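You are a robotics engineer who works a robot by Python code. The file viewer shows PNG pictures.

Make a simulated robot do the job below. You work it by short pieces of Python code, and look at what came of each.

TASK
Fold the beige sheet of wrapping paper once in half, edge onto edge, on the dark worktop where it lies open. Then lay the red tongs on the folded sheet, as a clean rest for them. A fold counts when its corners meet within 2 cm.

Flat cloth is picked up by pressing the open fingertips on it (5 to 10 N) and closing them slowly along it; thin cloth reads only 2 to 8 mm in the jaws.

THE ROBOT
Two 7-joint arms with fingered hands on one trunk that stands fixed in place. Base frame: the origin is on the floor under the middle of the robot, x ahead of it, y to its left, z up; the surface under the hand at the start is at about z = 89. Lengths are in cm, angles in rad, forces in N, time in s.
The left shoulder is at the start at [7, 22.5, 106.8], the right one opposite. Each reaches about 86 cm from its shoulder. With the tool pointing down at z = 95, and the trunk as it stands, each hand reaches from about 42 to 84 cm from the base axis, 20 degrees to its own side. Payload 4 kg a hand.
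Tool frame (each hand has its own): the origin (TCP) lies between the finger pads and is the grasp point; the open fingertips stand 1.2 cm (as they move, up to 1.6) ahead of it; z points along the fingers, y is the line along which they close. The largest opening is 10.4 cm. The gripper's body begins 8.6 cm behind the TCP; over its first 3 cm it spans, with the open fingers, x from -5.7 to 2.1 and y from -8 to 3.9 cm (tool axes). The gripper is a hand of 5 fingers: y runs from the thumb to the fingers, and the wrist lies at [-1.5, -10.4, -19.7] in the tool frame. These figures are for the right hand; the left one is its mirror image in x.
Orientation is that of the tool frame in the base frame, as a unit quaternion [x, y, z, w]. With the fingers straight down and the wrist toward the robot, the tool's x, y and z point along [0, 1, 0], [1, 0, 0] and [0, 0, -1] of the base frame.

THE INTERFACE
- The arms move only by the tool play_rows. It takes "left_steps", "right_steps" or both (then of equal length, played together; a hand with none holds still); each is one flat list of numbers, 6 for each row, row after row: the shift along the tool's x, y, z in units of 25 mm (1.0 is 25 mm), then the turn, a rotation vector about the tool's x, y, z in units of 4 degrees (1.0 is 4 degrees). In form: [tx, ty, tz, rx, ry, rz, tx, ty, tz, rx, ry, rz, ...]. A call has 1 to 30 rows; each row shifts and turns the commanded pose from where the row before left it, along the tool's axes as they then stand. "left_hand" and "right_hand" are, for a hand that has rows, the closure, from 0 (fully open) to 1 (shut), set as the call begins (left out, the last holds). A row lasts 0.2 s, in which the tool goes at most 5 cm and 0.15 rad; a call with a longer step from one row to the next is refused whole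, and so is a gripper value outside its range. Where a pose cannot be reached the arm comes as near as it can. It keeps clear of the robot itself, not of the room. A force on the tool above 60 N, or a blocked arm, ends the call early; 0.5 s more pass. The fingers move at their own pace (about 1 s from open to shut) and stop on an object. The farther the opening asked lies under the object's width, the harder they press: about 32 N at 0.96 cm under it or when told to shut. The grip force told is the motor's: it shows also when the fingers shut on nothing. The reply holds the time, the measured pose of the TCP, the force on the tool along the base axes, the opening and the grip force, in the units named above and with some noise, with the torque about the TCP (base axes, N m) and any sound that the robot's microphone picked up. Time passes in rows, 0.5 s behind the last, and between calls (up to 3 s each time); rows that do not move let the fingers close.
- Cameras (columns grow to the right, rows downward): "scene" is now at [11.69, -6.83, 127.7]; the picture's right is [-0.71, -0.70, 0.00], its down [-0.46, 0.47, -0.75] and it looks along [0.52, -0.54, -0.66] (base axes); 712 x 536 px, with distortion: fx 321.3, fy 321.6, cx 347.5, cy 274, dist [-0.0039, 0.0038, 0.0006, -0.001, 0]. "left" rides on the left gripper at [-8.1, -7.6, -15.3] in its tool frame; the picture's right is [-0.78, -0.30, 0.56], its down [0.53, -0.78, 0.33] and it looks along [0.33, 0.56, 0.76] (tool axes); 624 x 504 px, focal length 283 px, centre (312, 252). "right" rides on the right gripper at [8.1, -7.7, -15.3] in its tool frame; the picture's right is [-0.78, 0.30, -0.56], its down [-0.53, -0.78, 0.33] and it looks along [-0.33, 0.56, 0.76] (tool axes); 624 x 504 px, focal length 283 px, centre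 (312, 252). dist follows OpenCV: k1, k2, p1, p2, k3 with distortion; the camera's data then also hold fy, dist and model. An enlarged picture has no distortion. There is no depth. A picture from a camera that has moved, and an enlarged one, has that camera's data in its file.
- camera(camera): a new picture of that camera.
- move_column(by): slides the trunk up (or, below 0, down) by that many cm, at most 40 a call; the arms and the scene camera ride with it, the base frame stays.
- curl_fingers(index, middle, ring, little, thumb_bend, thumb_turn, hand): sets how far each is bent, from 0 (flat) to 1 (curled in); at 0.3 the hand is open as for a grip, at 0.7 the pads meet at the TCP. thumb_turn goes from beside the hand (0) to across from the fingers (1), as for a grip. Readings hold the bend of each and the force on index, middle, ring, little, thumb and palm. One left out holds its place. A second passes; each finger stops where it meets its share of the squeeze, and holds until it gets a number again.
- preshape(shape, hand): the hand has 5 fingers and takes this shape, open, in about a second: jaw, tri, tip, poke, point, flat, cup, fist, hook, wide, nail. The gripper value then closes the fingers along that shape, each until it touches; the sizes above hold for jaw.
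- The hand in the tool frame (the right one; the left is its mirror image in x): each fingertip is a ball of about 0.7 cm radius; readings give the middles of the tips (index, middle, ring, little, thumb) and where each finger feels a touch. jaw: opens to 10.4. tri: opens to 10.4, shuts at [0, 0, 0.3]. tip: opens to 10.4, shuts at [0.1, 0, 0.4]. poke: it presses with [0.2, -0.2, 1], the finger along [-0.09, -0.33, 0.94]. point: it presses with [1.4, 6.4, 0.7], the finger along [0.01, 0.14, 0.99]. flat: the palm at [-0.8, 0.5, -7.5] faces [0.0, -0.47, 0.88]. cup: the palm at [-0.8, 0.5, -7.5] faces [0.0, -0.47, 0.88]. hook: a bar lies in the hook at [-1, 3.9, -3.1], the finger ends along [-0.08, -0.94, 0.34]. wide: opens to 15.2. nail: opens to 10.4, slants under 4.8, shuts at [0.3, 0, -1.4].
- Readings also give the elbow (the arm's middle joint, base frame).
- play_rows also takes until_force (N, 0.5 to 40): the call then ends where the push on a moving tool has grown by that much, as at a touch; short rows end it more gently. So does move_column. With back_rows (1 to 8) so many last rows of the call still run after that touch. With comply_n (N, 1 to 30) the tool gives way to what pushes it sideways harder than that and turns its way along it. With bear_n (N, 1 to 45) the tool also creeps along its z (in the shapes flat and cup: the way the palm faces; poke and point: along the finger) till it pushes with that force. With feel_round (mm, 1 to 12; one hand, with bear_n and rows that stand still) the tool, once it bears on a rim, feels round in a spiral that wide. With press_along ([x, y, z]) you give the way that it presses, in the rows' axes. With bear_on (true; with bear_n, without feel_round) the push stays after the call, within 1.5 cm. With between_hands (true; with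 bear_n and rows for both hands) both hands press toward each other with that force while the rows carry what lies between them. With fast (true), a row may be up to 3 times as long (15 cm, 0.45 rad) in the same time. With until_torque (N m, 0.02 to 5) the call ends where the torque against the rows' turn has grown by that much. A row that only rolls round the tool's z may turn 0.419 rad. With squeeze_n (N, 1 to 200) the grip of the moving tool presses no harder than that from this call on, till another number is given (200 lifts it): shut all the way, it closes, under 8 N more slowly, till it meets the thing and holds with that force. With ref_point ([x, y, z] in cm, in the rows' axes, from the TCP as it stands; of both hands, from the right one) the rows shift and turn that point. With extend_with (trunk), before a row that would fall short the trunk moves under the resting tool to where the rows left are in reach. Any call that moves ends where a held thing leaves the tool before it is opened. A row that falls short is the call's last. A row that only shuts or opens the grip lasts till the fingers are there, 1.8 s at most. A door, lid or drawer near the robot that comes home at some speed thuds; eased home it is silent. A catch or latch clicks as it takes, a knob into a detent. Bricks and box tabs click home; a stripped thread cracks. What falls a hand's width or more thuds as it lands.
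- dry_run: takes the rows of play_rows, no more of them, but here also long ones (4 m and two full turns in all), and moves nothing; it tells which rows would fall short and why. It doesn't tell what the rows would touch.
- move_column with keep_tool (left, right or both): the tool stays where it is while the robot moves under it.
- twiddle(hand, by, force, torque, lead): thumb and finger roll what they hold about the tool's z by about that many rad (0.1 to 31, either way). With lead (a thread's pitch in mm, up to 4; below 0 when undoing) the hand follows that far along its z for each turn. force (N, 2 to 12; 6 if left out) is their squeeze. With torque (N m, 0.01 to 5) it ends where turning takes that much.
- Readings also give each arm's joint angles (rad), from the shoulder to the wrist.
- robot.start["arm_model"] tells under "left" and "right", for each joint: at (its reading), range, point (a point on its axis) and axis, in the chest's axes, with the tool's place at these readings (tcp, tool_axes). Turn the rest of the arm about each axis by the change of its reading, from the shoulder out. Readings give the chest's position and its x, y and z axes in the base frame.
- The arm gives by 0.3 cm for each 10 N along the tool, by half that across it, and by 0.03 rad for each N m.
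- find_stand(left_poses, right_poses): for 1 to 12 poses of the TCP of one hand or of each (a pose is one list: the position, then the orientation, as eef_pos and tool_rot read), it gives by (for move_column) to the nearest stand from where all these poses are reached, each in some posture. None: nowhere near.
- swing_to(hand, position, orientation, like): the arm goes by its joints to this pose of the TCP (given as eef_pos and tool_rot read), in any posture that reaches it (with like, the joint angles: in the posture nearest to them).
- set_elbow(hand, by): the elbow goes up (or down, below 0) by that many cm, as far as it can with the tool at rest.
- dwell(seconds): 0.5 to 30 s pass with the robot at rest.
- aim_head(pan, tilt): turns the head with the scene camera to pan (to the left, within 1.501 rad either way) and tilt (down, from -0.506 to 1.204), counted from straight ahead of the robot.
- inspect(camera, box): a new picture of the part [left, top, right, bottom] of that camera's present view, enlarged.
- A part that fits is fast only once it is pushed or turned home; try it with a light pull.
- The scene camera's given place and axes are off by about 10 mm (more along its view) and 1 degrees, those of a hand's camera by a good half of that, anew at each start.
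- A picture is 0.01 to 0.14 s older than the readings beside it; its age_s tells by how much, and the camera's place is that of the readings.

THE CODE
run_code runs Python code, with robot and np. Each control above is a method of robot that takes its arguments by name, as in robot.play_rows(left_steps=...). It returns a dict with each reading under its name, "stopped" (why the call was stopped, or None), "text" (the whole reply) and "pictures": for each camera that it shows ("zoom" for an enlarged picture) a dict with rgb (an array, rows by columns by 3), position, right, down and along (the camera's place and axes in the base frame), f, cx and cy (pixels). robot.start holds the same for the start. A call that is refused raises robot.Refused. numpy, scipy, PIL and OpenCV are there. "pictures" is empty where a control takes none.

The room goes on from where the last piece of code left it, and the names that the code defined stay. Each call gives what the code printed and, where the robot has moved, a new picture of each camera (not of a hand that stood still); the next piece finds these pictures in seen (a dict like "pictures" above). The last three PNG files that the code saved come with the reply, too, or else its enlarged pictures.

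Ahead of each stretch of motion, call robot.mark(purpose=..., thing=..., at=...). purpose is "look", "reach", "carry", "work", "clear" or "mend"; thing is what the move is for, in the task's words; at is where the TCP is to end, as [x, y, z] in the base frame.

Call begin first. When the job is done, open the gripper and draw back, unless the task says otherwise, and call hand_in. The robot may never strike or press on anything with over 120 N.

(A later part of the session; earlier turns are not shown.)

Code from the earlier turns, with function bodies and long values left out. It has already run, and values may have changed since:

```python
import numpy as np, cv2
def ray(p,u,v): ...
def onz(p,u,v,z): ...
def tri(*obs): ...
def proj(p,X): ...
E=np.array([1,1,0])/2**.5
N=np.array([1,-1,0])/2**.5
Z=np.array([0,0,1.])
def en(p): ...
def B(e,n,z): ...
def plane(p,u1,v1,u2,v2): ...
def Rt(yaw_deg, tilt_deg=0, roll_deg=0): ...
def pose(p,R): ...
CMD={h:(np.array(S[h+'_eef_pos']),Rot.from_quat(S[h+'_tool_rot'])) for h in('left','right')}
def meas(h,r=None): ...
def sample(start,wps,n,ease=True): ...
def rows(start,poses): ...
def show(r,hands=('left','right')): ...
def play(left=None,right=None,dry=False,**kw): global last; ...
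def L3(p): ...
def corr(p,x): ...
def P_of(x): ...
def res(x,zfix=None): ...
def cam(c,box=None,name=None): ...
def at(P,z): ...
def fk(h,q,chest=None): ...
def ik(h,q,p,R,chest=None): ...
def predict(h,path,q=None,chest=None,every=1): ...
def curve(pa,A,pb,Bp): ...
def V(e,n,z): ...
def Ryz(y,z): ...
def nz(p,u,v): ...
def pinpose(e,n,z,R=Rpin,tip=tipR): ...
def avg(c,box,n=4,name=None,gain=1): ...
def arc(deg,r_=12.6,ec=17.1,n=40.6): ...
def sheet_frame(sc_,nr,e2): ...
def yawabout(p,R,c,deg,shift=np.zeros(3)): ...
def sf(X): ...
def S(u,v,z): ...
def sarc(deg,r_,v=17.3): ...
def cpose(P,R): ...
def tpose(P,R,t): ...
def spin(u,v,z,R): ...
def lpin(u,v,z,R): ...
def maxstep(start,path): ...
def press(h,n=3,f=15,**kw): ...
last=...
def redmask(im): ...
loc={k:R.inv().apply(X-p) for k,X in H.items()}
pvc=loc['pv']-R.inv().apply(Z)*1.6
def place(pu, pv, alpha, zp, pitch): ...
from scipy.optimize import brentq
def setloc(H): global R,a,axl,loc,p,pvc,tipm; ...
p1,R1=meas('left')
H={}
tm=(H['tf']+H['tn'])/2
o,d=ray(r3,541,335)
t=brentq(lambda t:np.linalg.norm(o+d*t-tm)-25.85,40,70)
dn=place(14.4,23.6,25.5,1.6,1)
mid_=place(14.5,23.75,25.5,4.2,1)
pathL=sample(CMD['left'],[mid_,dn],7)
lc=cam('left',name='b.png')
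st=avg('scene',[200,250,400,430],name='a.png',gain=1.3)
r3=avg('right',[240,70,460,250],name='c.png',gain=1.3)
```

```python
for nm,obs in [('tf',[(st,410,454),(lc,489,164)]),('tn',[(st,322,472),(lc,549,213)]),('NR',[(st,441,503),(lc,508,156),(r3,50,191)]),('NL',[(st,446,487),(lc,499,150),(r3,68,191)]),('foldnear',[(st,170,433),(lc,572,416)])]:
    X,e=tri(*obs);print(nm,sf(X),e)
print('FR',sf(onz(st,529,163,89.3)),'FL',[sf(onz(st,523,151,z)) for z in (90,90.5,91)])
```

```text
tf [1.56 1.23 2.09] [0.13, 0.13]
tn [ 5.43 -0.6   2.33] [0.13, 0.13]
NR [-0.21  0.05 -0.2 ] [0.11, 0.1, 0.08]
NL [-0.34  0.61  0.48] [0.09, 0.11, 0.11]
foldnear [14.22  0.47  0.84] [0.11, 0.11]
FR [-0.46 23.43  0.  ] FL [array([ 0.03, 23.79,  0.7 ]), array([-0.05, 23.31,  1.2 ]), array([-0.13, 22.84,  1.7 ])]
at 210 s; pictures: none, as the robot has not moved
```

```python
q,Q=CMD['left']
r=play(left=[(q-0.45*Z,Q),(q-0.75*Z,Q)])
if not r['stopped']:
    robot.mark(purpose='clear',thing='red tongs',at=[float(x) for x in q+10*Z])
    r=play(left=[CMD['left']]*2,left_hand=0.47)
lc=cam('left',name='b.png')
st=avg('scene',[200,250,400,430],name='a.png',gain=1.3)
r3=avg('right',[240,70,460,250],name='c.png',gain=1.3)
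```

```text
t 211.1 stopped None
left enz [12.75 48.5  90.98] y [-0.98  0.2   0.  ] z [-0.   -0.02 -1.  ] F [ 1.13  0.85 -0.5 ] M [-0.01, 0.01, 0.02] w 2.61 gf 0.3
   ff [1.4, 1.2, 0.1, 0.1, 2.7, 0.0] tips [[-0.62, 2.02, 0.3], [1.11, 1.87, 0.36], [2.78, 2.19, -0.03], [4.26, 1.41, -1.16], [-0.03, -2.58, 0.36]] elbow [ 34.34  19.14 112.23] q [1.503, -0.304, -1.6, 0.906, 2.091, -1.178, -1.066]
t 212.8 stopped None
left enz [12.75 48.57 91.15] y [-0.98  0.2  -0.  ] z [-0.   -0.02 -1.  ] F [0.07 0.07 0.7 ] M [0.01, 0.03, 0.0] w 5.6 gf 0.0
   ff [0.1, 0.0, 0.0, 0.1, 0.0, 0.1] tips [[-0.54, 3.39, 0.45], [1.06, 3.48, 0.38], [2.83, 3.52, 0.01], [4.24, 3.66, -1.21], [0.0, -3.55, 0.28]] elbow [ 34.21  19.15 112.17] q [1.504, -0.304, -1.6, 0.906, 2.091, -1.178, -1.066]
at 213 s; pictures: scene, left, b.png, a.png, c.png
```

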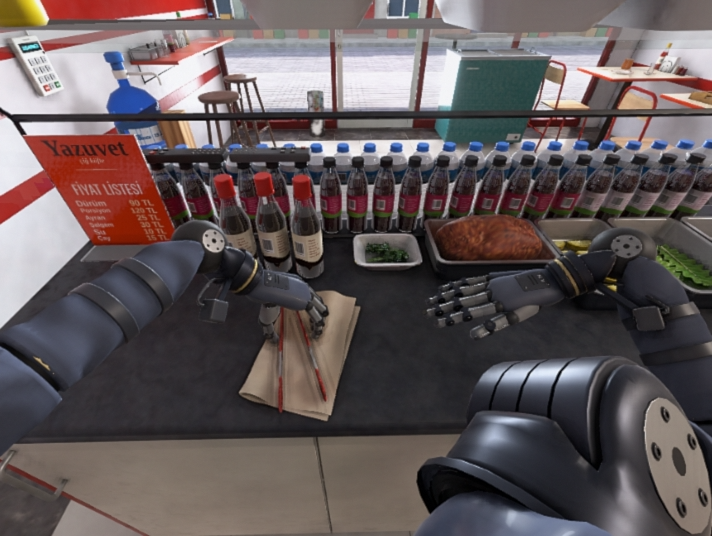

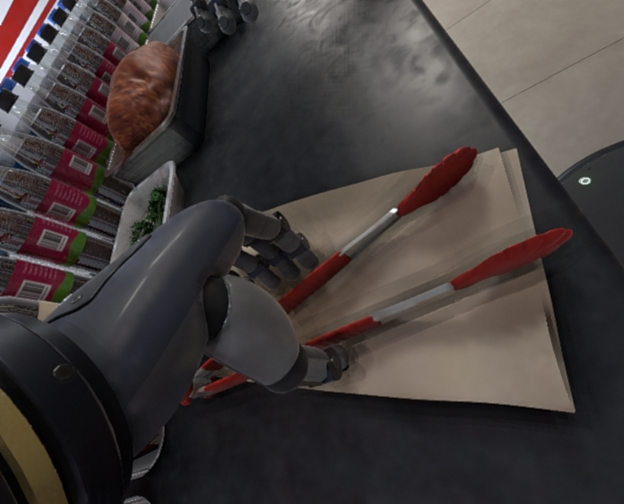

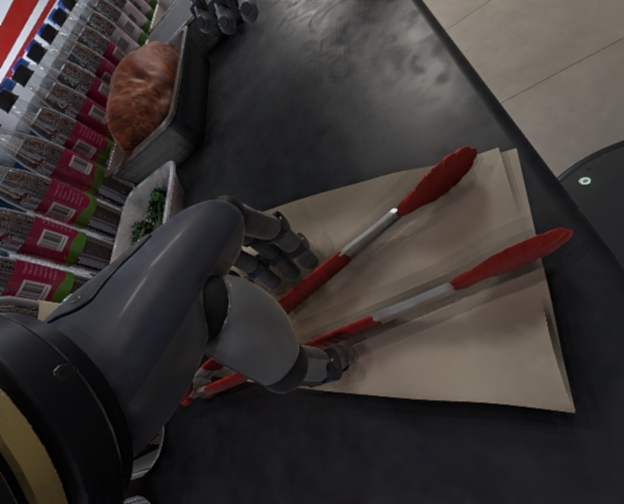

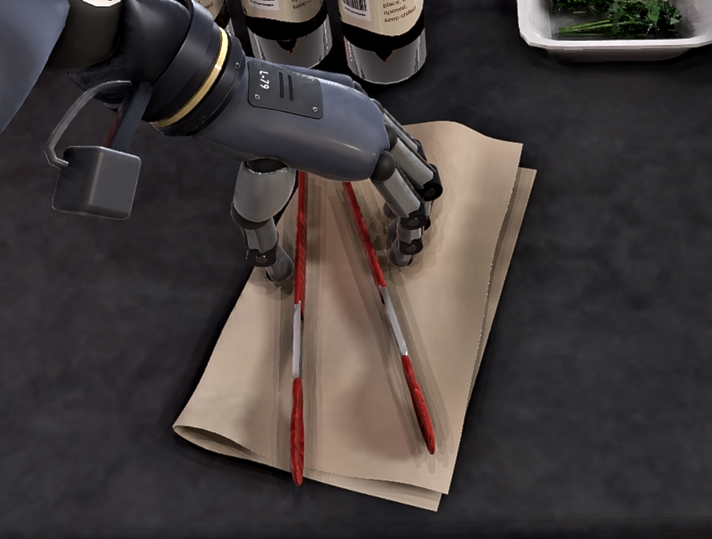

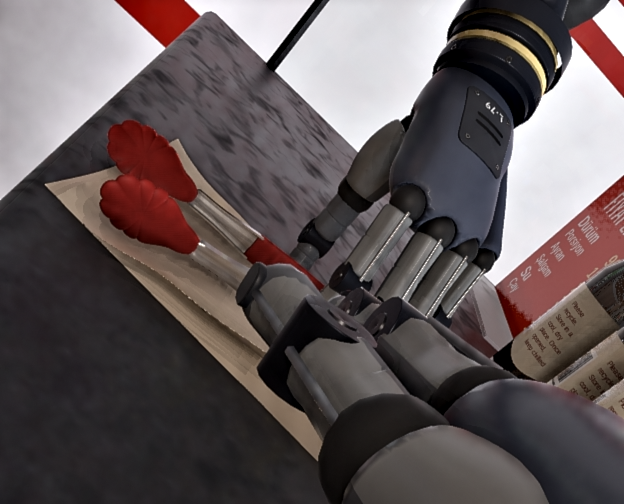

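```python
q,Q=CMD['left']
clr=(B(28,44,101),Rt(-70,5,5))
pathL=sample(CMD['left'],[(q+4.5*Z,Q),(q+B(3,-1,8.5),Q),clr],11)
print(maxstep(CMD['left'],pathL));predict('left',pathL,every=5)
robot.mark(purpose='clear',thing='red tongs',at=[float(x) for x in clr[0]])
r=play(left=pathL)
lc=cam('left',name='b.png')
st=avg('scene',[200,250,400,430],name='a.png',gain=1.3)
r3=avg('right',[240,70,460,250],name='c.png',gain=1.3)
```

```text
(np.float64(2.6542392655865004), np.float64(0.04516853696872302))
0 elbow [ 34.34  19.18 112.95] wrist [ 23.09  48.11 111.8 ] q [ 1.52 -0.3  -1.59  0.92  2.1  -1.18 -1.04] err 0.000
5 elbow [ 38.53  16.84 117.1 ] wrist [ 28.51  46.12 119.75] q [ 1.65 -0.16 -1.51  1.02  2.16 -1.29 -1.01] err 0.000
10 elbow [ 46.61   9.65 116.19] wrist [ 39.32  39.63 119.79] q [ 1.62  0.17 -1.47  1.26  2.14 -1.19 -1.02] err 0.000
t 215.5 stopped None
left enz [ 28.14  43.95 100.98] y [-0.94  0.34  0.09] z [-0.05  0.11 -0.99] F [ 0.99 -0.   -0.6 ] M [-0.02, -0.02, -0.01] w 5.57 gf 0.0
   ff [0.0, 0.1, 0.1, 0.1, 0.0, 0.0] tips [[-0.54, 3.39, 0.45], [1.06, 3.48, 0.38], [2.83, 3.52, 0.01], [4.24, 3.66, -1.21], [0.0, -3.55, 0.28]] elbow [ 46.54   9.66 116.02] q [1.621, 0.169, -1.473, 1.248, 2.147, -1.194, -1.031]
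at 215 s; pictures: scene, left, b.png, a.png, c.png
```

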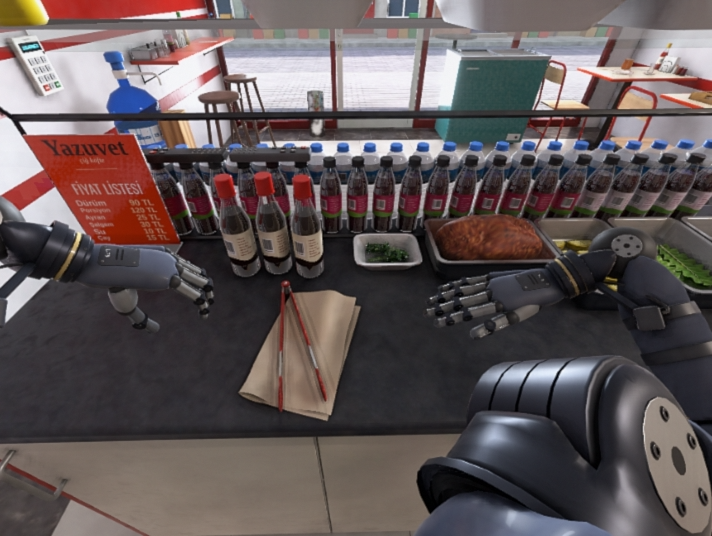

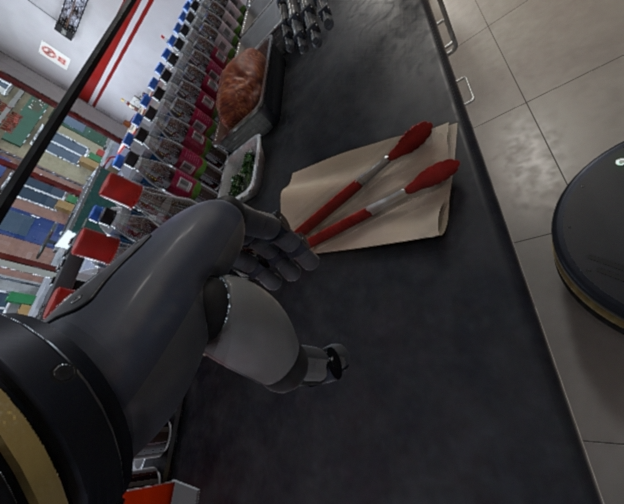

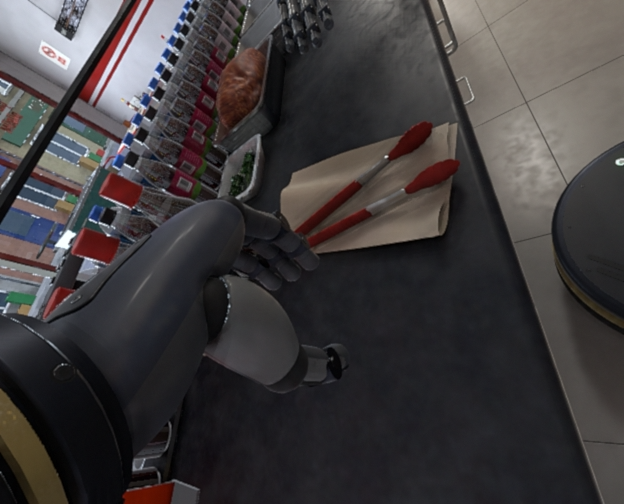

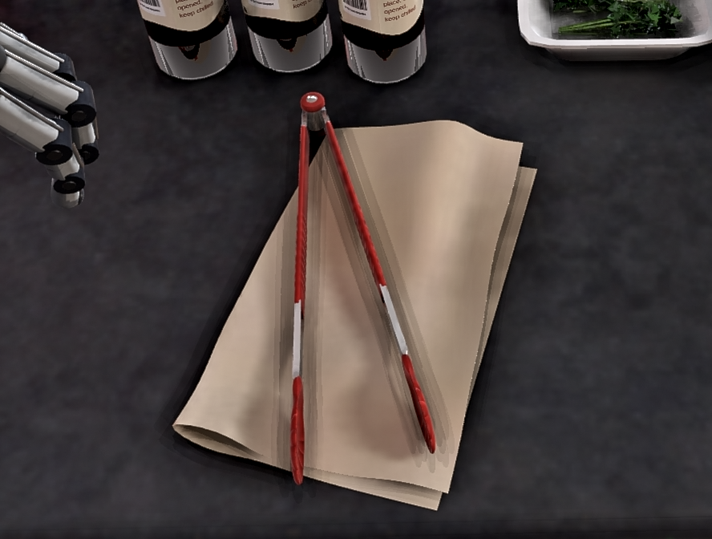

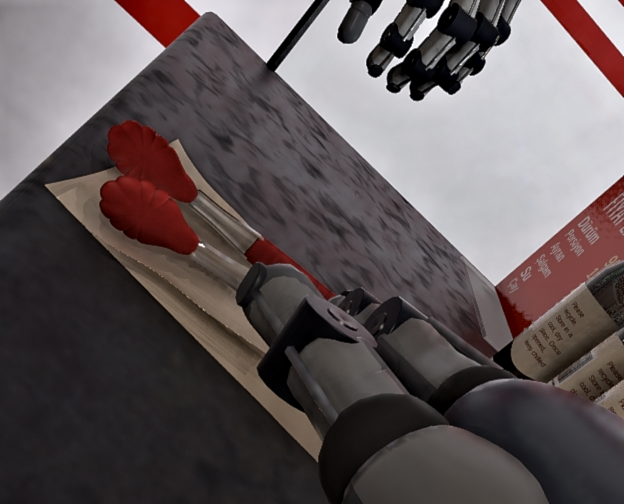

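```python
sF=avg('scene',[315,275,375,325],name='a.png',gain=1.5)
lF=avg('left',[270,150,335,205],name='b.png',gain=1.5)
lN=avg('left',[415,105,480,160],name='c.png',gain=1.5)
```

```text
at 215 s; pictures: a.png, b.png, c.png
```

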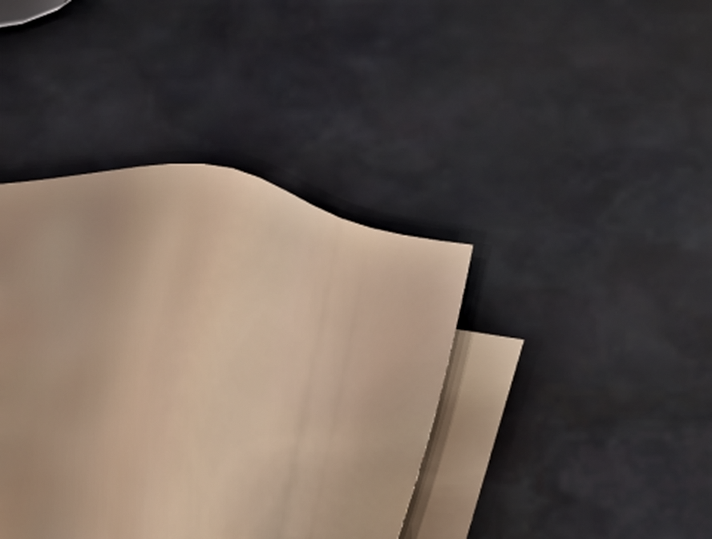

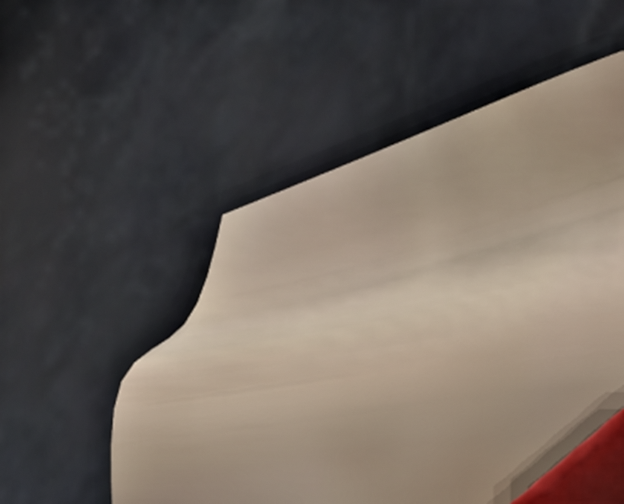

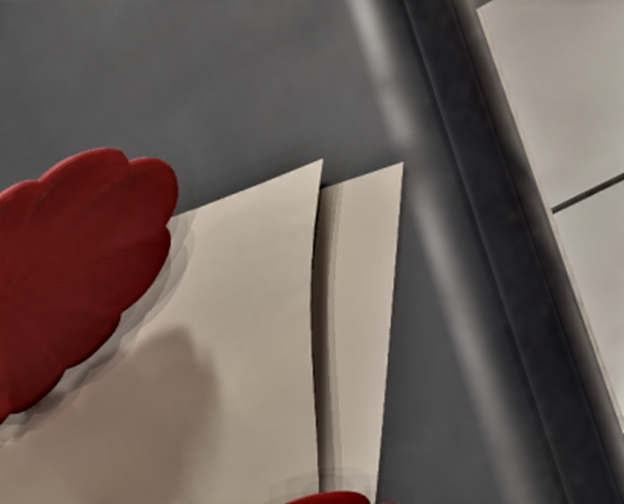

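```python
Xnr,e=tri((st,438,510),(lN,404,162),(r3,44,185));print('NR',en(Xnr),e)
Xnl,e=tri((st,448,493),(lN,323,158));print('NL',en(Xnl),e,np.linalg.norm(Xnl-Xnr))
Xfl,e=tri((sF,473,245),(lF,222,214));print('FL',en(Xfl),e)
for z in (89.05,89.15,89.3):
    Xfr=onz(sF,524,340,z);print('FR',en(Xfr),np.linalg.norm(Xfr-Xnr),np.linalg.norm(Xfr-Xfl))
NR=Xnr.copy();NR[2]=89.15;Xfr=onz(sF,524,340,89.15);v_=Xfr-NR;v_/=np.linalg.norm(v_);u_=np.cross(Z,v_)
NR[2]=89.3
print(sf(Xnl),sf(Xfl),sf(Xfr),np.degrees(np.arctan2(v_@E,v_@N)))
print('fold near',[sf(onz(st,173,428,z)) for z in (90,91,92)],'fold far',[sf(onz(st,327,130,z)) for z in (89.5,90,91)])
print('pivot',sf(onz(st,313,100,92.2)),'tips',sf(onz(st,433,452,90.7)),sf(onz(st,299,484,90.7)))
print('ridge',sf(tri((sF,205,165),(lF,122,378))[0]))
sP=avg('scene',[270,275,330,320],name='a.png',gain=1.5)
```

```text
NR [ 6.66 34.19 89.11] [0.1, 0.07, 0.09]
NL [ 6.25 34.93 89.47] [0.01, 0.01] 0.9161602666264627
FL [ 1.78 57.56 91.02] [0.02, 0.02]
FR [ 0.82 57.02 89.05] 23.556786368254887 2.2523417270043202
FR [ 0.83 56.93 89.15] 23.46556721387965 2.1881456240004797
FR [ 0.84 56.79 89.3 ] 23.329564833758216 2.104791665685995
[-0.21  0.82  0.17] [ 1.08 23.85  1.72] [-0.   23.47 -0.15] -14.38259970805585
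fold near [array([14.51,  0.55,  0.7 ]), array([14.02,  0.11,  1.7 ]), array([13.54, -0.33,  2.7 ])] fold far [array([14.93, 23.43,  0.2 ]), array([14.68, 22.97,  0.7 ]), array([14.2 , 22.05,  1.7 ])]
pivot [15.59 23.45  2.9 ] tips [0.87 2.08 1.4 ] [ 6.77 -0.99  1.4 ]
ridge [ 5.79 22.69  3.75]
at 215 s; pictures: a.png
```

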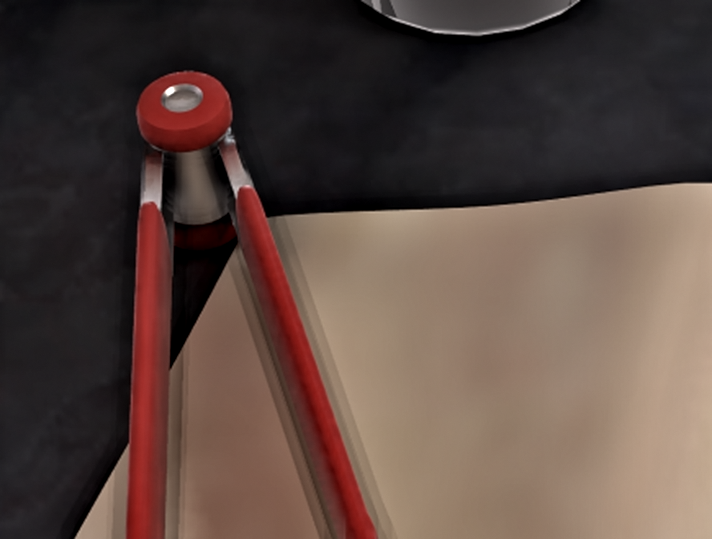

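```python
lT=avg('left',[290,110,470,260],name='b.png',gain=1.3)
sT=avg('scene',[240,270,380,430],name='a.png',gain=1.3)
```

```text
at 215 s; pictures: b.png, a.png
```

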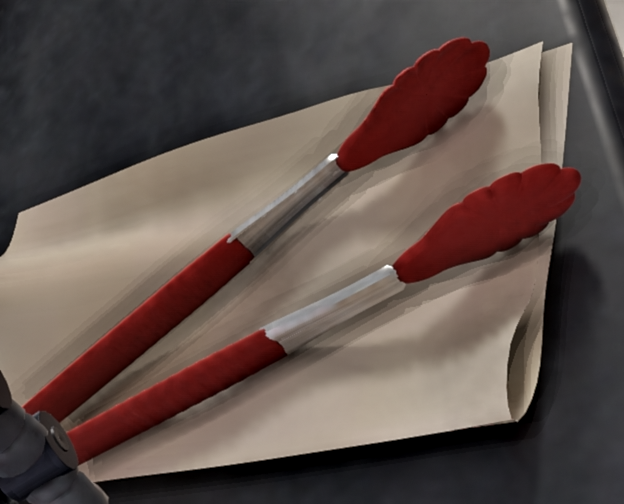

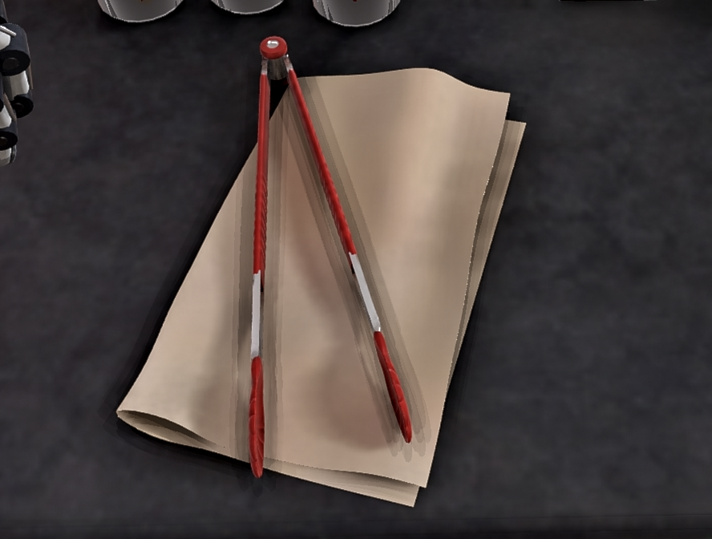

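```python
T={}
for nm,a_,b_ in [('hf',(353,254),(230,236)),('hn',(257,272),(265,331)),('nf',(378,331),(335,156)),('nn',(256,357),(390,267)),('tf',(409,441),(488,50)),('tn',(258,476),(580,178))]:
    X,e=tri((sT,*a_),(lT,*b_));T[nm]=X;print(nm,sf(X),e)
T['pv']=onz(sT,273,44,92.1);print(sf(T['pv']))
mid=(T['tf']+T['tn'])/2;ax=mid-T['pv'];ax[2]=0;L=np.linalg.norm(ax);ax/=L
ya=np.degrees(np.arctan2(ax@E,ax@N));print('axis yaw',ya,L)
lat=np.cross(Z,ax)
for k,X in T.items(): print(k,round((X-T['pv'])@ax,2),round((X-T['pv'])@lat,2),round(X[2],2))
# lowest point of the left head: rays of its lower outline onto the head's vertical plane
d0=T['tn']-T['nn'];d0[2]=0;d0/=np.linalg.norm(d0);nr_=np.cross(Z,d0)
for px in [(430,277),(465,263),(490,254),(510,245),(530,232),(550,221),(570,203)]:
    o,d=ray(lT,*px);X=o+d*((T['nn']-o)@nr_)/(d@nr_);print(px,round((X-T['pv'])@ax,2),round(X[2],2))
Gp=T['pv']+13.7*ax;Gp[2]=90.95
Rg=Rt(ya+90,0,20)
CMD['left']=meas('left')
pathL=sample(CMD['left'],[(Gp+B(3,-1.5,7.5),Rg),(Gp+4*Z,Rg),(Gp,Rg)],12)
print(sf(Gp),maxstep(CMD['left'],pathL))
d=-np.cos(np.radians(-18))*v_-np.sin(np.radians(-18))*u_;yb=np.degrees(np.arctan2(d@E,d@N))
Rb=Rt(yb+90,0,22);Pb=S(1.5,24,1.7)+13.7*d
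full=pathL+sample((Gp,Rg),[(Gp+6*Z,Rg),(Pb+6*Z,Rb),(Pb,Rb)],15)
print(yb+90-360,en(Pb));print(robot.dry_run(left_steps=rows(CMD['left'],full))['text']);predict('left',full,every=4)
```

```text
hf [ 6.2  10.38  2.43] [0.0, 0.0]
hn [10.46  8.19  2.49] [0.04, 0.04]
nf [3.73 6.71 2.11] [0.04, 0.04]
nn [8.81 4.04 2.24] [0.06, 0.06]
tf [0.83 1.99 1.63] [0.0, 0.0]
tn [ 6.72 -1.05  1.67] [0.0, 0.0]
[15.75 23.64  2.8 ]
axis yaw -167.05898234067806 26.07934060583888
hf 16.16 2.39 91.73
hn 16.16 -2.4 91.79
nf 20.56 2.9 91.41
nn 20.6 -2.84 91.54
tf 26.08 3.31 90.93
tn 26.08 -3.31 90.97
pv 0.0 0.0 92.1
(430, 277) 21.28 90.22
(465, 263) 22.34 90.01
(490, 254) 23.07 89.83
(510, 245) 23.66 89.76
(530, 232) 24.31 89.86
(550, 221) 24.9 89.88
(570, 203) 25.57 90.19
[ 9.46 11.47  1.65] (np.float64(2.5073476576466187), np.float64(0.06062353554238912))
-122.38259970805584 [ 9.49 46.25 91.  ]
every row is in reach
left fingertips at the last pose, as now bent (base frame): [[36.1, -26.3, 90.5], [36.3, -27.9, 91.2], [36.6, -29.3, 92.2], [36.6, -30.2, 93.9], [43.0, -25.3, 90.9]]
0 elbow [ 46.65   9.65 116.4 ] wrist [ 38.14  39.32 119.82] q [ 1.62  0.17 -1.48  1.3   2.12 -1.15 -1.02] err 0.000
4 elbow [ 44.89  11.55 117.55] wrist [ 28.64  37.99 118.83] q [ 1.66  0.09 -1.55  1.49  1.93 -0.93 -0.91] err 0.000
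8 elbow [ 40.73  15.43 115.93] wrist [ 21.96  40.1  114.04] q [ 1.62 -0.08 -1.64  1.42  1.82 -0.8  -0.83] err 0.000
12 elbow [ 40.67  15.52 114.46] wrist [ 21.96  40.1  111.3 ] q [ 1.58 -0.08 -1.68  1.42  1.79 -0.76 -0.84] err 0.000
16 elbow [ 40.61  15.49 116.41] wrist [ 22.12  40.44 115.99] q [ 1.63 -0.08 -1.59  1.41  1.87 -0.86 -0.9 ] err 0.000
20 elbow [ 36.77  18.   113.04] wrist [ 22.15  45.26 115.86] q [ 1.52 -0.22 -1.45  1.13  2.09 -1.26 -1.62] err 0.000
24 elbow [ 34.95  18.8  111.43] wrist [ 21.53  46.76 113.14] q [ 1.47 -0.28 -1.46  1.03  2.1  -1.35 -1.81] err 0.000
26 elbow [ 34.76  18.66 109.67] wrist [ 21.53  46.76 109.85] q [ 1.41 -0.28 -1.5   1.01  2.07 -1.32 -1.85] err 0.000
at 215 s; pictures: scene
```

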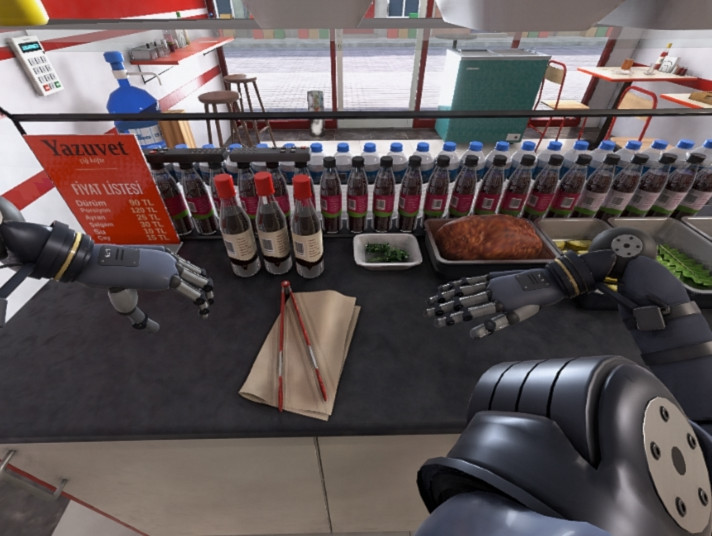

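```python
Gp=T['pv']+13.9*ax;Gp[2]=91.05
pathL=sample(CMD['left'],[(Gp+B(3,-1.5,7.5),Rg),(Gp+4*Z,Rg),(Gp,Rg)],12)
robot.mark(purpose='mend',thing='red tongs',at=[float(x) for x in Gp])
r=play(left=pathL,left_hand=0.42)
lc=cam('left',name='b.png')
st=avg('scene',[200,250,400,430],name='a.png',gain=1.3)
```

```text
t 218.3 stopped None
left enz [12.98 47.48 91.1 ] y [-0.97  0.23  0.  ] z [ 0.08  0.33 -0.94] F [ 0.07  0.07 -0.6 ] M [0.0, -0.03, -0.01] w 6.01 gf 0.1
   ff [0.0, 0.0, 0.0, 0.1, 0.1, 0.0] tips [[-0.6, 3.69, 0.37], [1.13, 3.72, 0.42], [2.78, 3.66, 0.07], [4.17, 3.93, -1.24], [-0.01, -3.72, 0.3]] elbow [ 40.86  15.29 112.26] q [1.503, -0.072, -1.628, 1.429, 1.691, -0.801, -0.82]
at 218 s; pictures: scene, left, b.png, a.png
```

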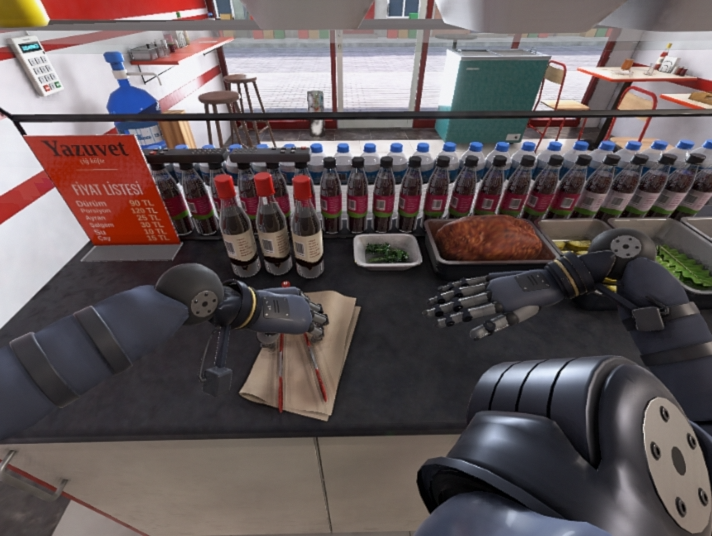

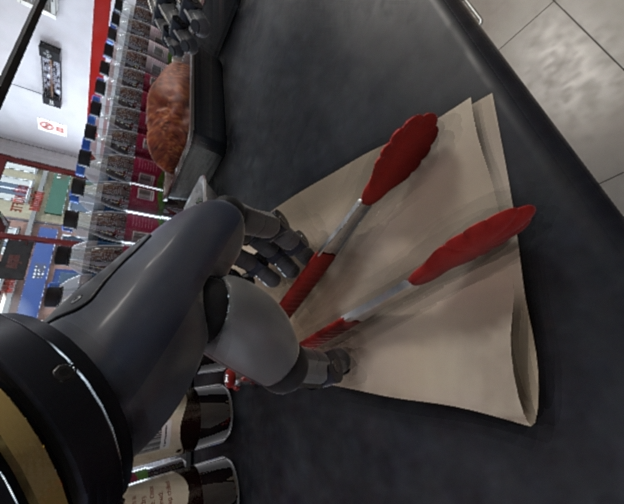

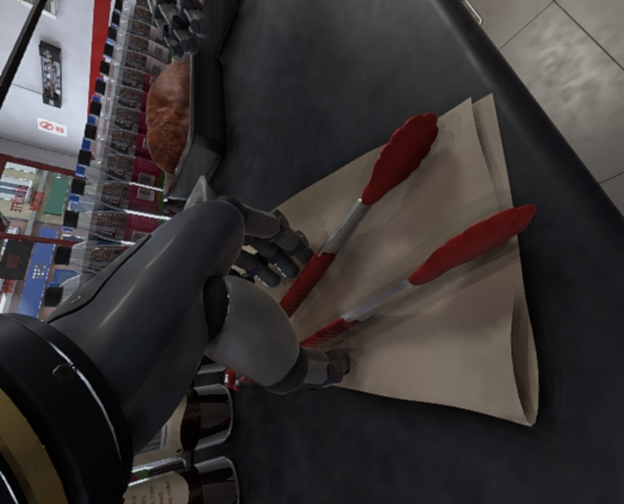

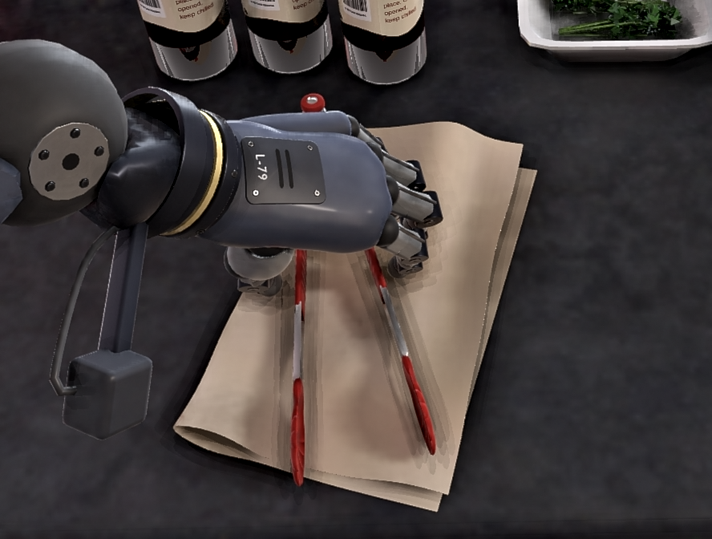

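```python
r=play(left=[CMD['left']]*3,left_hand=0.71,squeeze_n=12)
print(last['left_touch'])
if not r['stopped'] and last['left_finger forces'][4]>1.2:
    robot.mark(purpose='mend',thing='red tongs',at=[float(x) for x in Pb])
    r=play(left=[(Gp+z*Z,Rg) for z in (0.4,1.3,2.6,3.9,4.9,5.4)])
    print(last['left_touch'])
lc=cam('left',name='b.png')
st=avg('scene',[200,250,400,430],name='a.png',gain=1.3)
r3=avg('right',[240,70,460,250],name='c.png',gain=1.3)
```

```text
t 220.0 stopped None
left enz [12.99 47.5  91.13] y [-0.97  0.23  0.  ] z [ 0.08  0.34 -0.94] F [-0.92 -0.07  0.  ] M [0.0, 0.04, -0.01] w 2.44 gf 4.5
   ff [2.1, 0.9, 0.2, 0.1, 3.1, 0.0] tips [[-0.57, 1.88, 0.42], [1.08, 1.85, 0.32], [2.84, 1.64, 0.02], [4.37, 1.78, -1.18], [-0.03, -1.63, 0.15]] elbow [ 40.86  15.29 112.26] q [1.504, -0.072, -1.628, 1.429, 1.691, -0.801, -0.82]
[[-0.6, 1.16, 0.28], [1.09, 1.19, 0.36], None, None, [-0.01, -1.06, 0.19]]
t 222.1 stopped None
left enz [13.   47.59 96.57] y [-0.97  0.23  0.  ] z [ 0.08  0.34 -0.94] F [ 0.85 -0.14 -0.6 ] M [0.01, 0.02, 0.02] w 2.69 gf 0.9
   ff [1.2, 1.0, 0.4, 0.0, 2.5, 0.0] tips [[-0.57, 2.04, 0.46], [1.13, 2.01, 0.32], [2.81, 1.41, 0.06], [4.3, 1.62, -1.15], [0.02, -2.44, 0.38]] elbow [ 40.91  15.38 114.82] q [1.578, -0.072, -1.545, 1.436, 1.738, -0.888, -0.798]
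[[-0.63, 1.53, 0.4], [1.08, 1.4, 0.35], [2.6, 1.26, 0.84], None, [-0.15, -1.8, 0.28]]
at 222 s; pictures: scene, left, b.png, a.png, c.png
```

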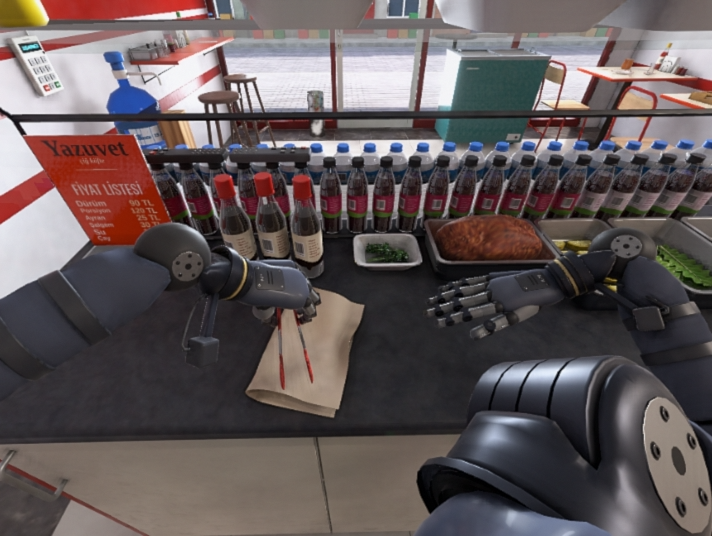

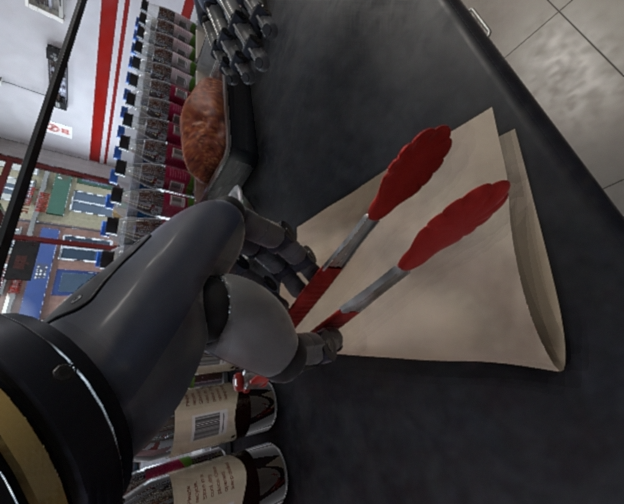

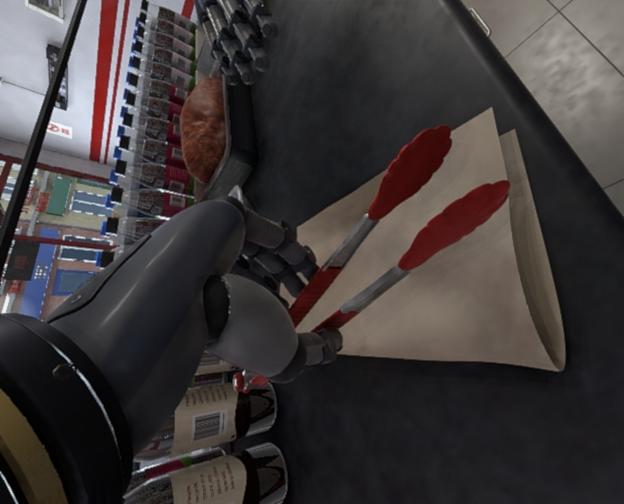

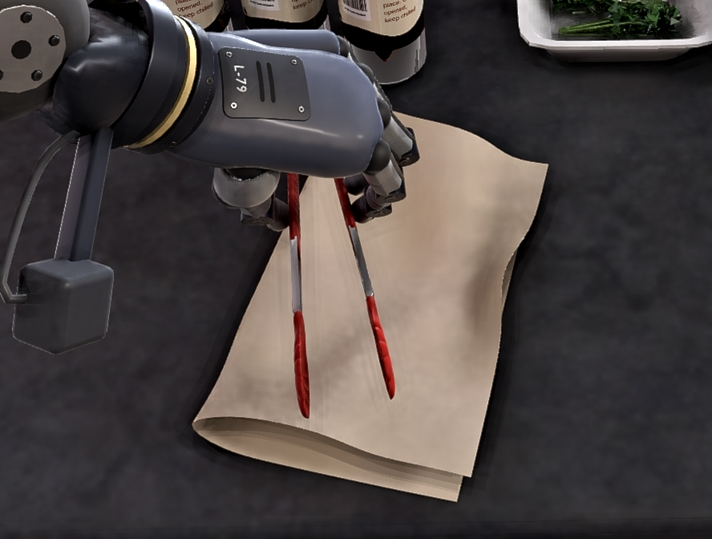

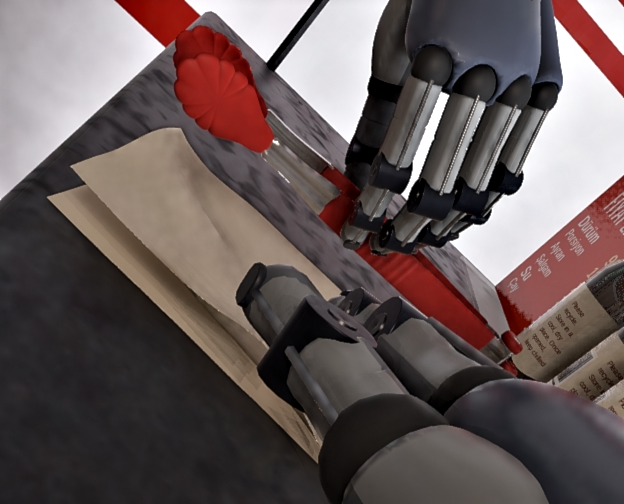

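```python
Xnr,e=tri((st,457,502),(lc,514,130),(r3,47,197));print('NR',en(Xnr),e)
Xnl,e=tri((st,471,477),(lc,492,107),(r3,70,166));print('NL',en(Xnl),e,np.linalg.norm(Xnl-Xnr))
NR,u_,v_=sheet_frame(st,(457,502),(515,255))
print('edge2',sf(onz(st,501,313,89.2)),'edge r',sf(onz(r3,315,462,89.2)),sf(onz(r3,180,327,89.2)))
print('NL',sf(Xnl),'FL',[sf(onz(st,548,164,z)) for z in (89.5,90,90.5,91)])
print('fold near',sf(tri((st,192,424),(lc,563,369))[0]))
H={}
for nm,obs in [('tf',[(st,393,398),(lc,449,128),(r3,177,62)]),('tn',[(st,307,417),(lc,508,182),(r3,178,38)]),('nf',[(st,371,296),(lc,371,215),(r3,271,146)]),('nn',[(st,298,311),(lc,402,266)])]:
    X,e=tri(*obs);H[nm]=X;print(nm,sf(X),e)
X,e=tri((lc,237,381),(r3,513,340));print('pv',sf(X),e)
tm=(H['tf']+H['tn'])/2
o,d=ray(lc,237,381)
t=brentq(lambda t:np.linalg.norm(o+d*t-tm)-26.0,20,40);H['pv']=o+d*t;print(sf(H['pv']))
setloc(H);print({k:x.round(2) for k,x in loc.items()})
```

```text
NR [ 5.75 34.68 89.09] [0.07, 0.06, 0.05]
NL [ 4.97 34.83 91.33] [0.1, 0.08, 0.08] 2.3699834264671575
NR [ 5.8 34.6 89.3] yaw -12.268571750481382
-13.72 12.39 99.2
-12.11 14.28 98.95
-12.43 16.63 99.14
-14.31 19.32 99.62
-18.68 10.66 100.15
edge2 [ 0.04 11.31 -0.1 ] edge r [-0.69 17.7  -0.1 ] [-0.4   8.57 -0.1 ]
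NL [-0.77  0.4   2.03] FL [array([-0.79, 23.25,  0.2 ]), array([-0.85, 22.78,  0.7 ]), array([-0.92, 22.32,  1.2 ]), array([-0.98, 21.85,  1.7 ])]
fold near [13.48  0.03  2.73]
tf [2.86 0.76 7.49] [0.05, 0.08, 0.1]
tn [ 6.37 -0.83  7.44] [0.08, 0.07, 0.05]
nf [5.39 5.87 7.37] [0.19, 0.13, 0.12]
nn [8.64 4.05 7.84] [0.09, 0.09]
pv [15.81 23.45  7.3 ] [0.12, 0.12]
[15.81 23.43  7.43]
axis yaw -166.75233534179165 pitch 3.5950654805994104
{'tf': array([-11.51,   1.82,  -4.52]), 'tn': array([-11.47,  -2.03,  -4.44]), 'nf': array([-6.21,  1.72, -2.41]), 'nn': array([-6.29, -2.  , -2.95]), 'pv': array([12.87, -0.2 ,  4.61])}
at 222 s; pictures: none, as the robot has not moved
```

```python
CMD['left']=meas('left')
hv=place(1.0,23.5,-18,6.2,2);lo=place(1.0,23.5,-18,4.9,1)
pathL=sample(CMD['left'],[hv,lo],10)
print(maxstep(CMD['left'],pathL),en(lo[0]),en(lo[1].apply([0,0,1])))
fin=place(1.0,23.5,-18,1.8,0)
txt=robot.dry_run(left_steps=rows(CMD['left'],pathL+sample(lo,[fin],3)))['text'];print(txt)
for q,Q in pathL[::3]: print(sf(q+Q.apply(loc['tf'])),sf(q+Q.apply(loc['tn'])),sf(q+Q.apply(pvc)))
if txt.startswith('every'):
    robot.mark(purpose='mend',thing='red tongs',at=[float(x) for x in fin[0]])
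    r=play(left=pathL)
    lc=cam('left',name='b.png')
    st=avg('scene',[200,250,400,430],name='a.png',gain=1.3)
    r3=avg('right',[240,70,460,250],name='c.png',gain=1.3)
    p1,R1=meas('left')
    for k,x in loc.items(): print(k,proj(lc,p1+R1.apply(x)).round(),proj(st,p1+R1.apply(x)).round(),proj(r3,p1+R1.apply(x)).round())
```

```text
(np.float64(1.324203322791705), np.float64(0.13726743155788737)) [ 8.57 45.85 95.02] [-0.2   0.34 -0.92]
every row is in reach
left fingertips at the last pose, as now bent (base frame): [[36.2, -26.4, 91.1], [36.7, -27.9, 91.8], [37.7, -29.2, 92.8], [37.7, -30.0, 94.6], [40.7, -25.8, 91.4]]
[3.22 0.16 7.49] [ 6.85 -1.14  7.44] [14.28 23.81  5.83]
[ 5.41 -1.69  7.46] [ 9.26 -1.5   7.46] [ 6.63 24.39  5.84]
[ 7.01 -1.92  7.29] [10.69 -0.77  7.27] [ 1.61 23.65  6.02]
[ 7.23 -1.9   5.38] [10.87 -0.64  5.33] [ 1.  23.5  4.9]
t 224.7 stopped None
left enz [ 8.66 45.76 95.1 ] y [-0.86 -0.51  0.  ] z [-0.2   0.33 -0.92] F [ 0.21  0.64 -1.5 ] M [-0.02, 0.01, 0.01] w 2.73 gf 0.4
   ff [1.3, 1.0, 0.4, 0.0, 2.5, 0.0] tips [[-0.57, 2.04, 0.46], [1.13, 2.01, 0.32], [2.81, 1.41, 0.06], [4.3, 1.62, -1.15], [0.02, -2.44, 0.38]] elbow [ 35.79  18.65 112.97] q [1.522, -0.257, -1.527, 1.098, 2.175, -1.262, -1.773]
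tf [453. 126.] [285. 459.] [145.  53.]
tn [512. 183.] [222. 419.] [187.  71.]
nf [371. 217.] [357. 360.] [216. 136.]
nn [401. 267.] [293. 327.] [254. 135.]
pv [237. 382.] [522.  91.] [506. 445.]
at 225 s; pictures: scene, left, b.png, a.png, c.png
```

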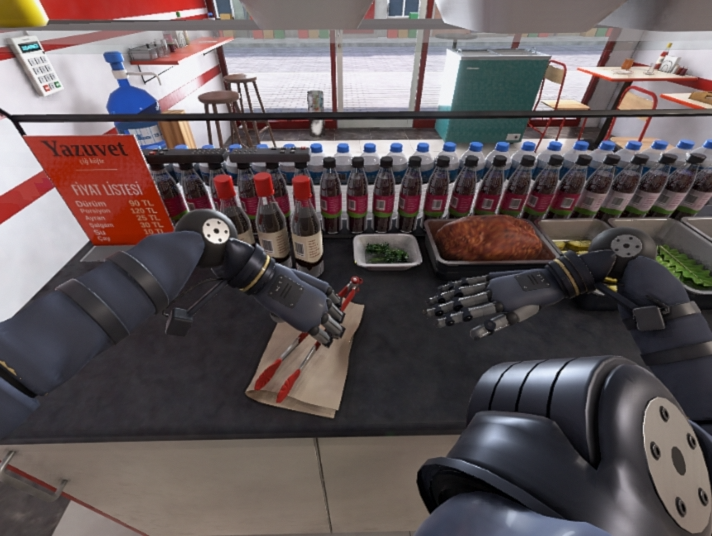

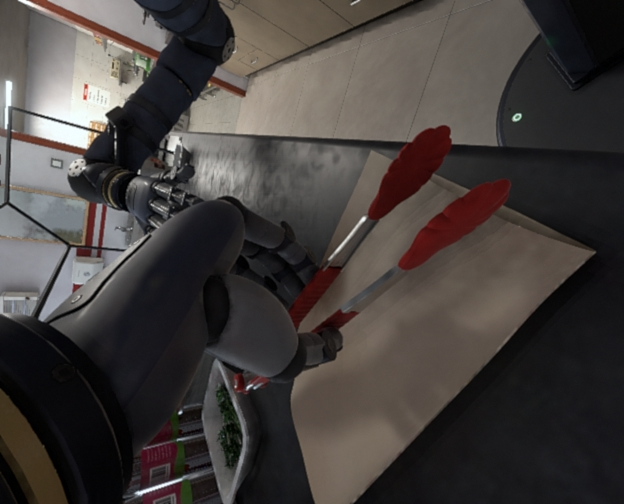

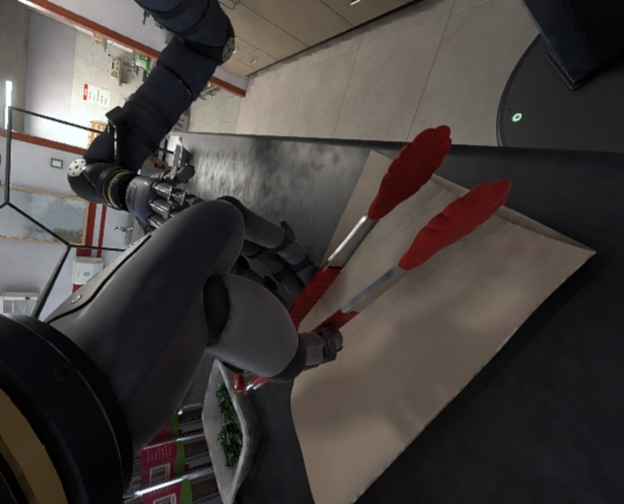

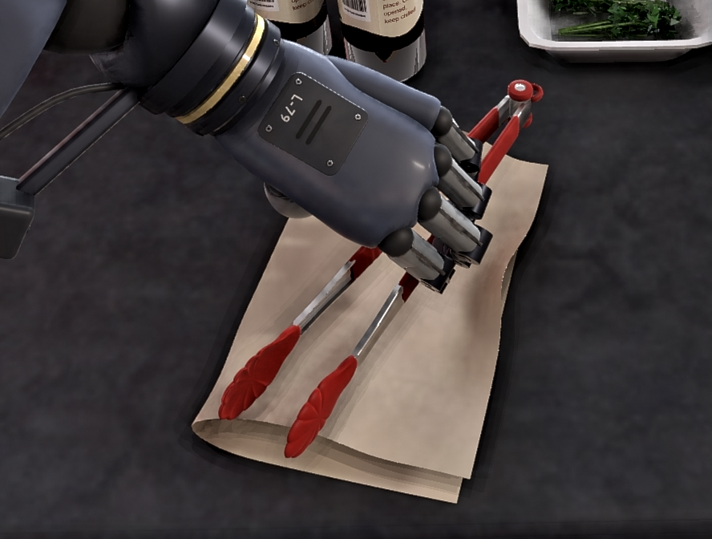

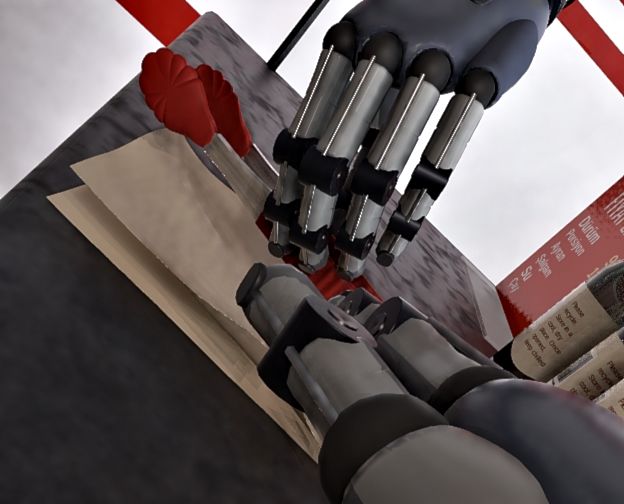

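```python
fin=place(0.9,23.5,-18,1.72,0)
pathL=sample(CMD['left'],[fin],5)
r=play(left=pathL)
lc=cam('left',name='b.png')
st=avg('scene',[200,250,400,430],name='a.png',gain=1.3)
r3=avg('right',[240,70,460,250],name='c.png',gain=1.3)
```

```text
t 225.9 stopped None
left enz [ 8.42 45.76 91.63] y [-0.86 -0.51  0.  ] z [-0.21  0.35 -0.92] F [-0.28 -0.71 -0.3 ] M [-0.02, 0.01, 0.01] w 2.73 gf 0.4
   ff [1.4, 1.0, 0.3, 0.0, 2.5, 0.0] tips [[-0.57, 2.04, 0.46], [1.13, 2.01, 0.32], [2.81, 1.41, 0.06], [4.3, 1.62, -1.15], [0.02, -2.44, 0.38]] elbow [ 35.98  18.14 110.56] q [1.452, -0.248, -1.55, 1.11, 2.126, -1.215, -1.805]
at 226 s; pictures: scene, left, b.png, a.png, c.png
```

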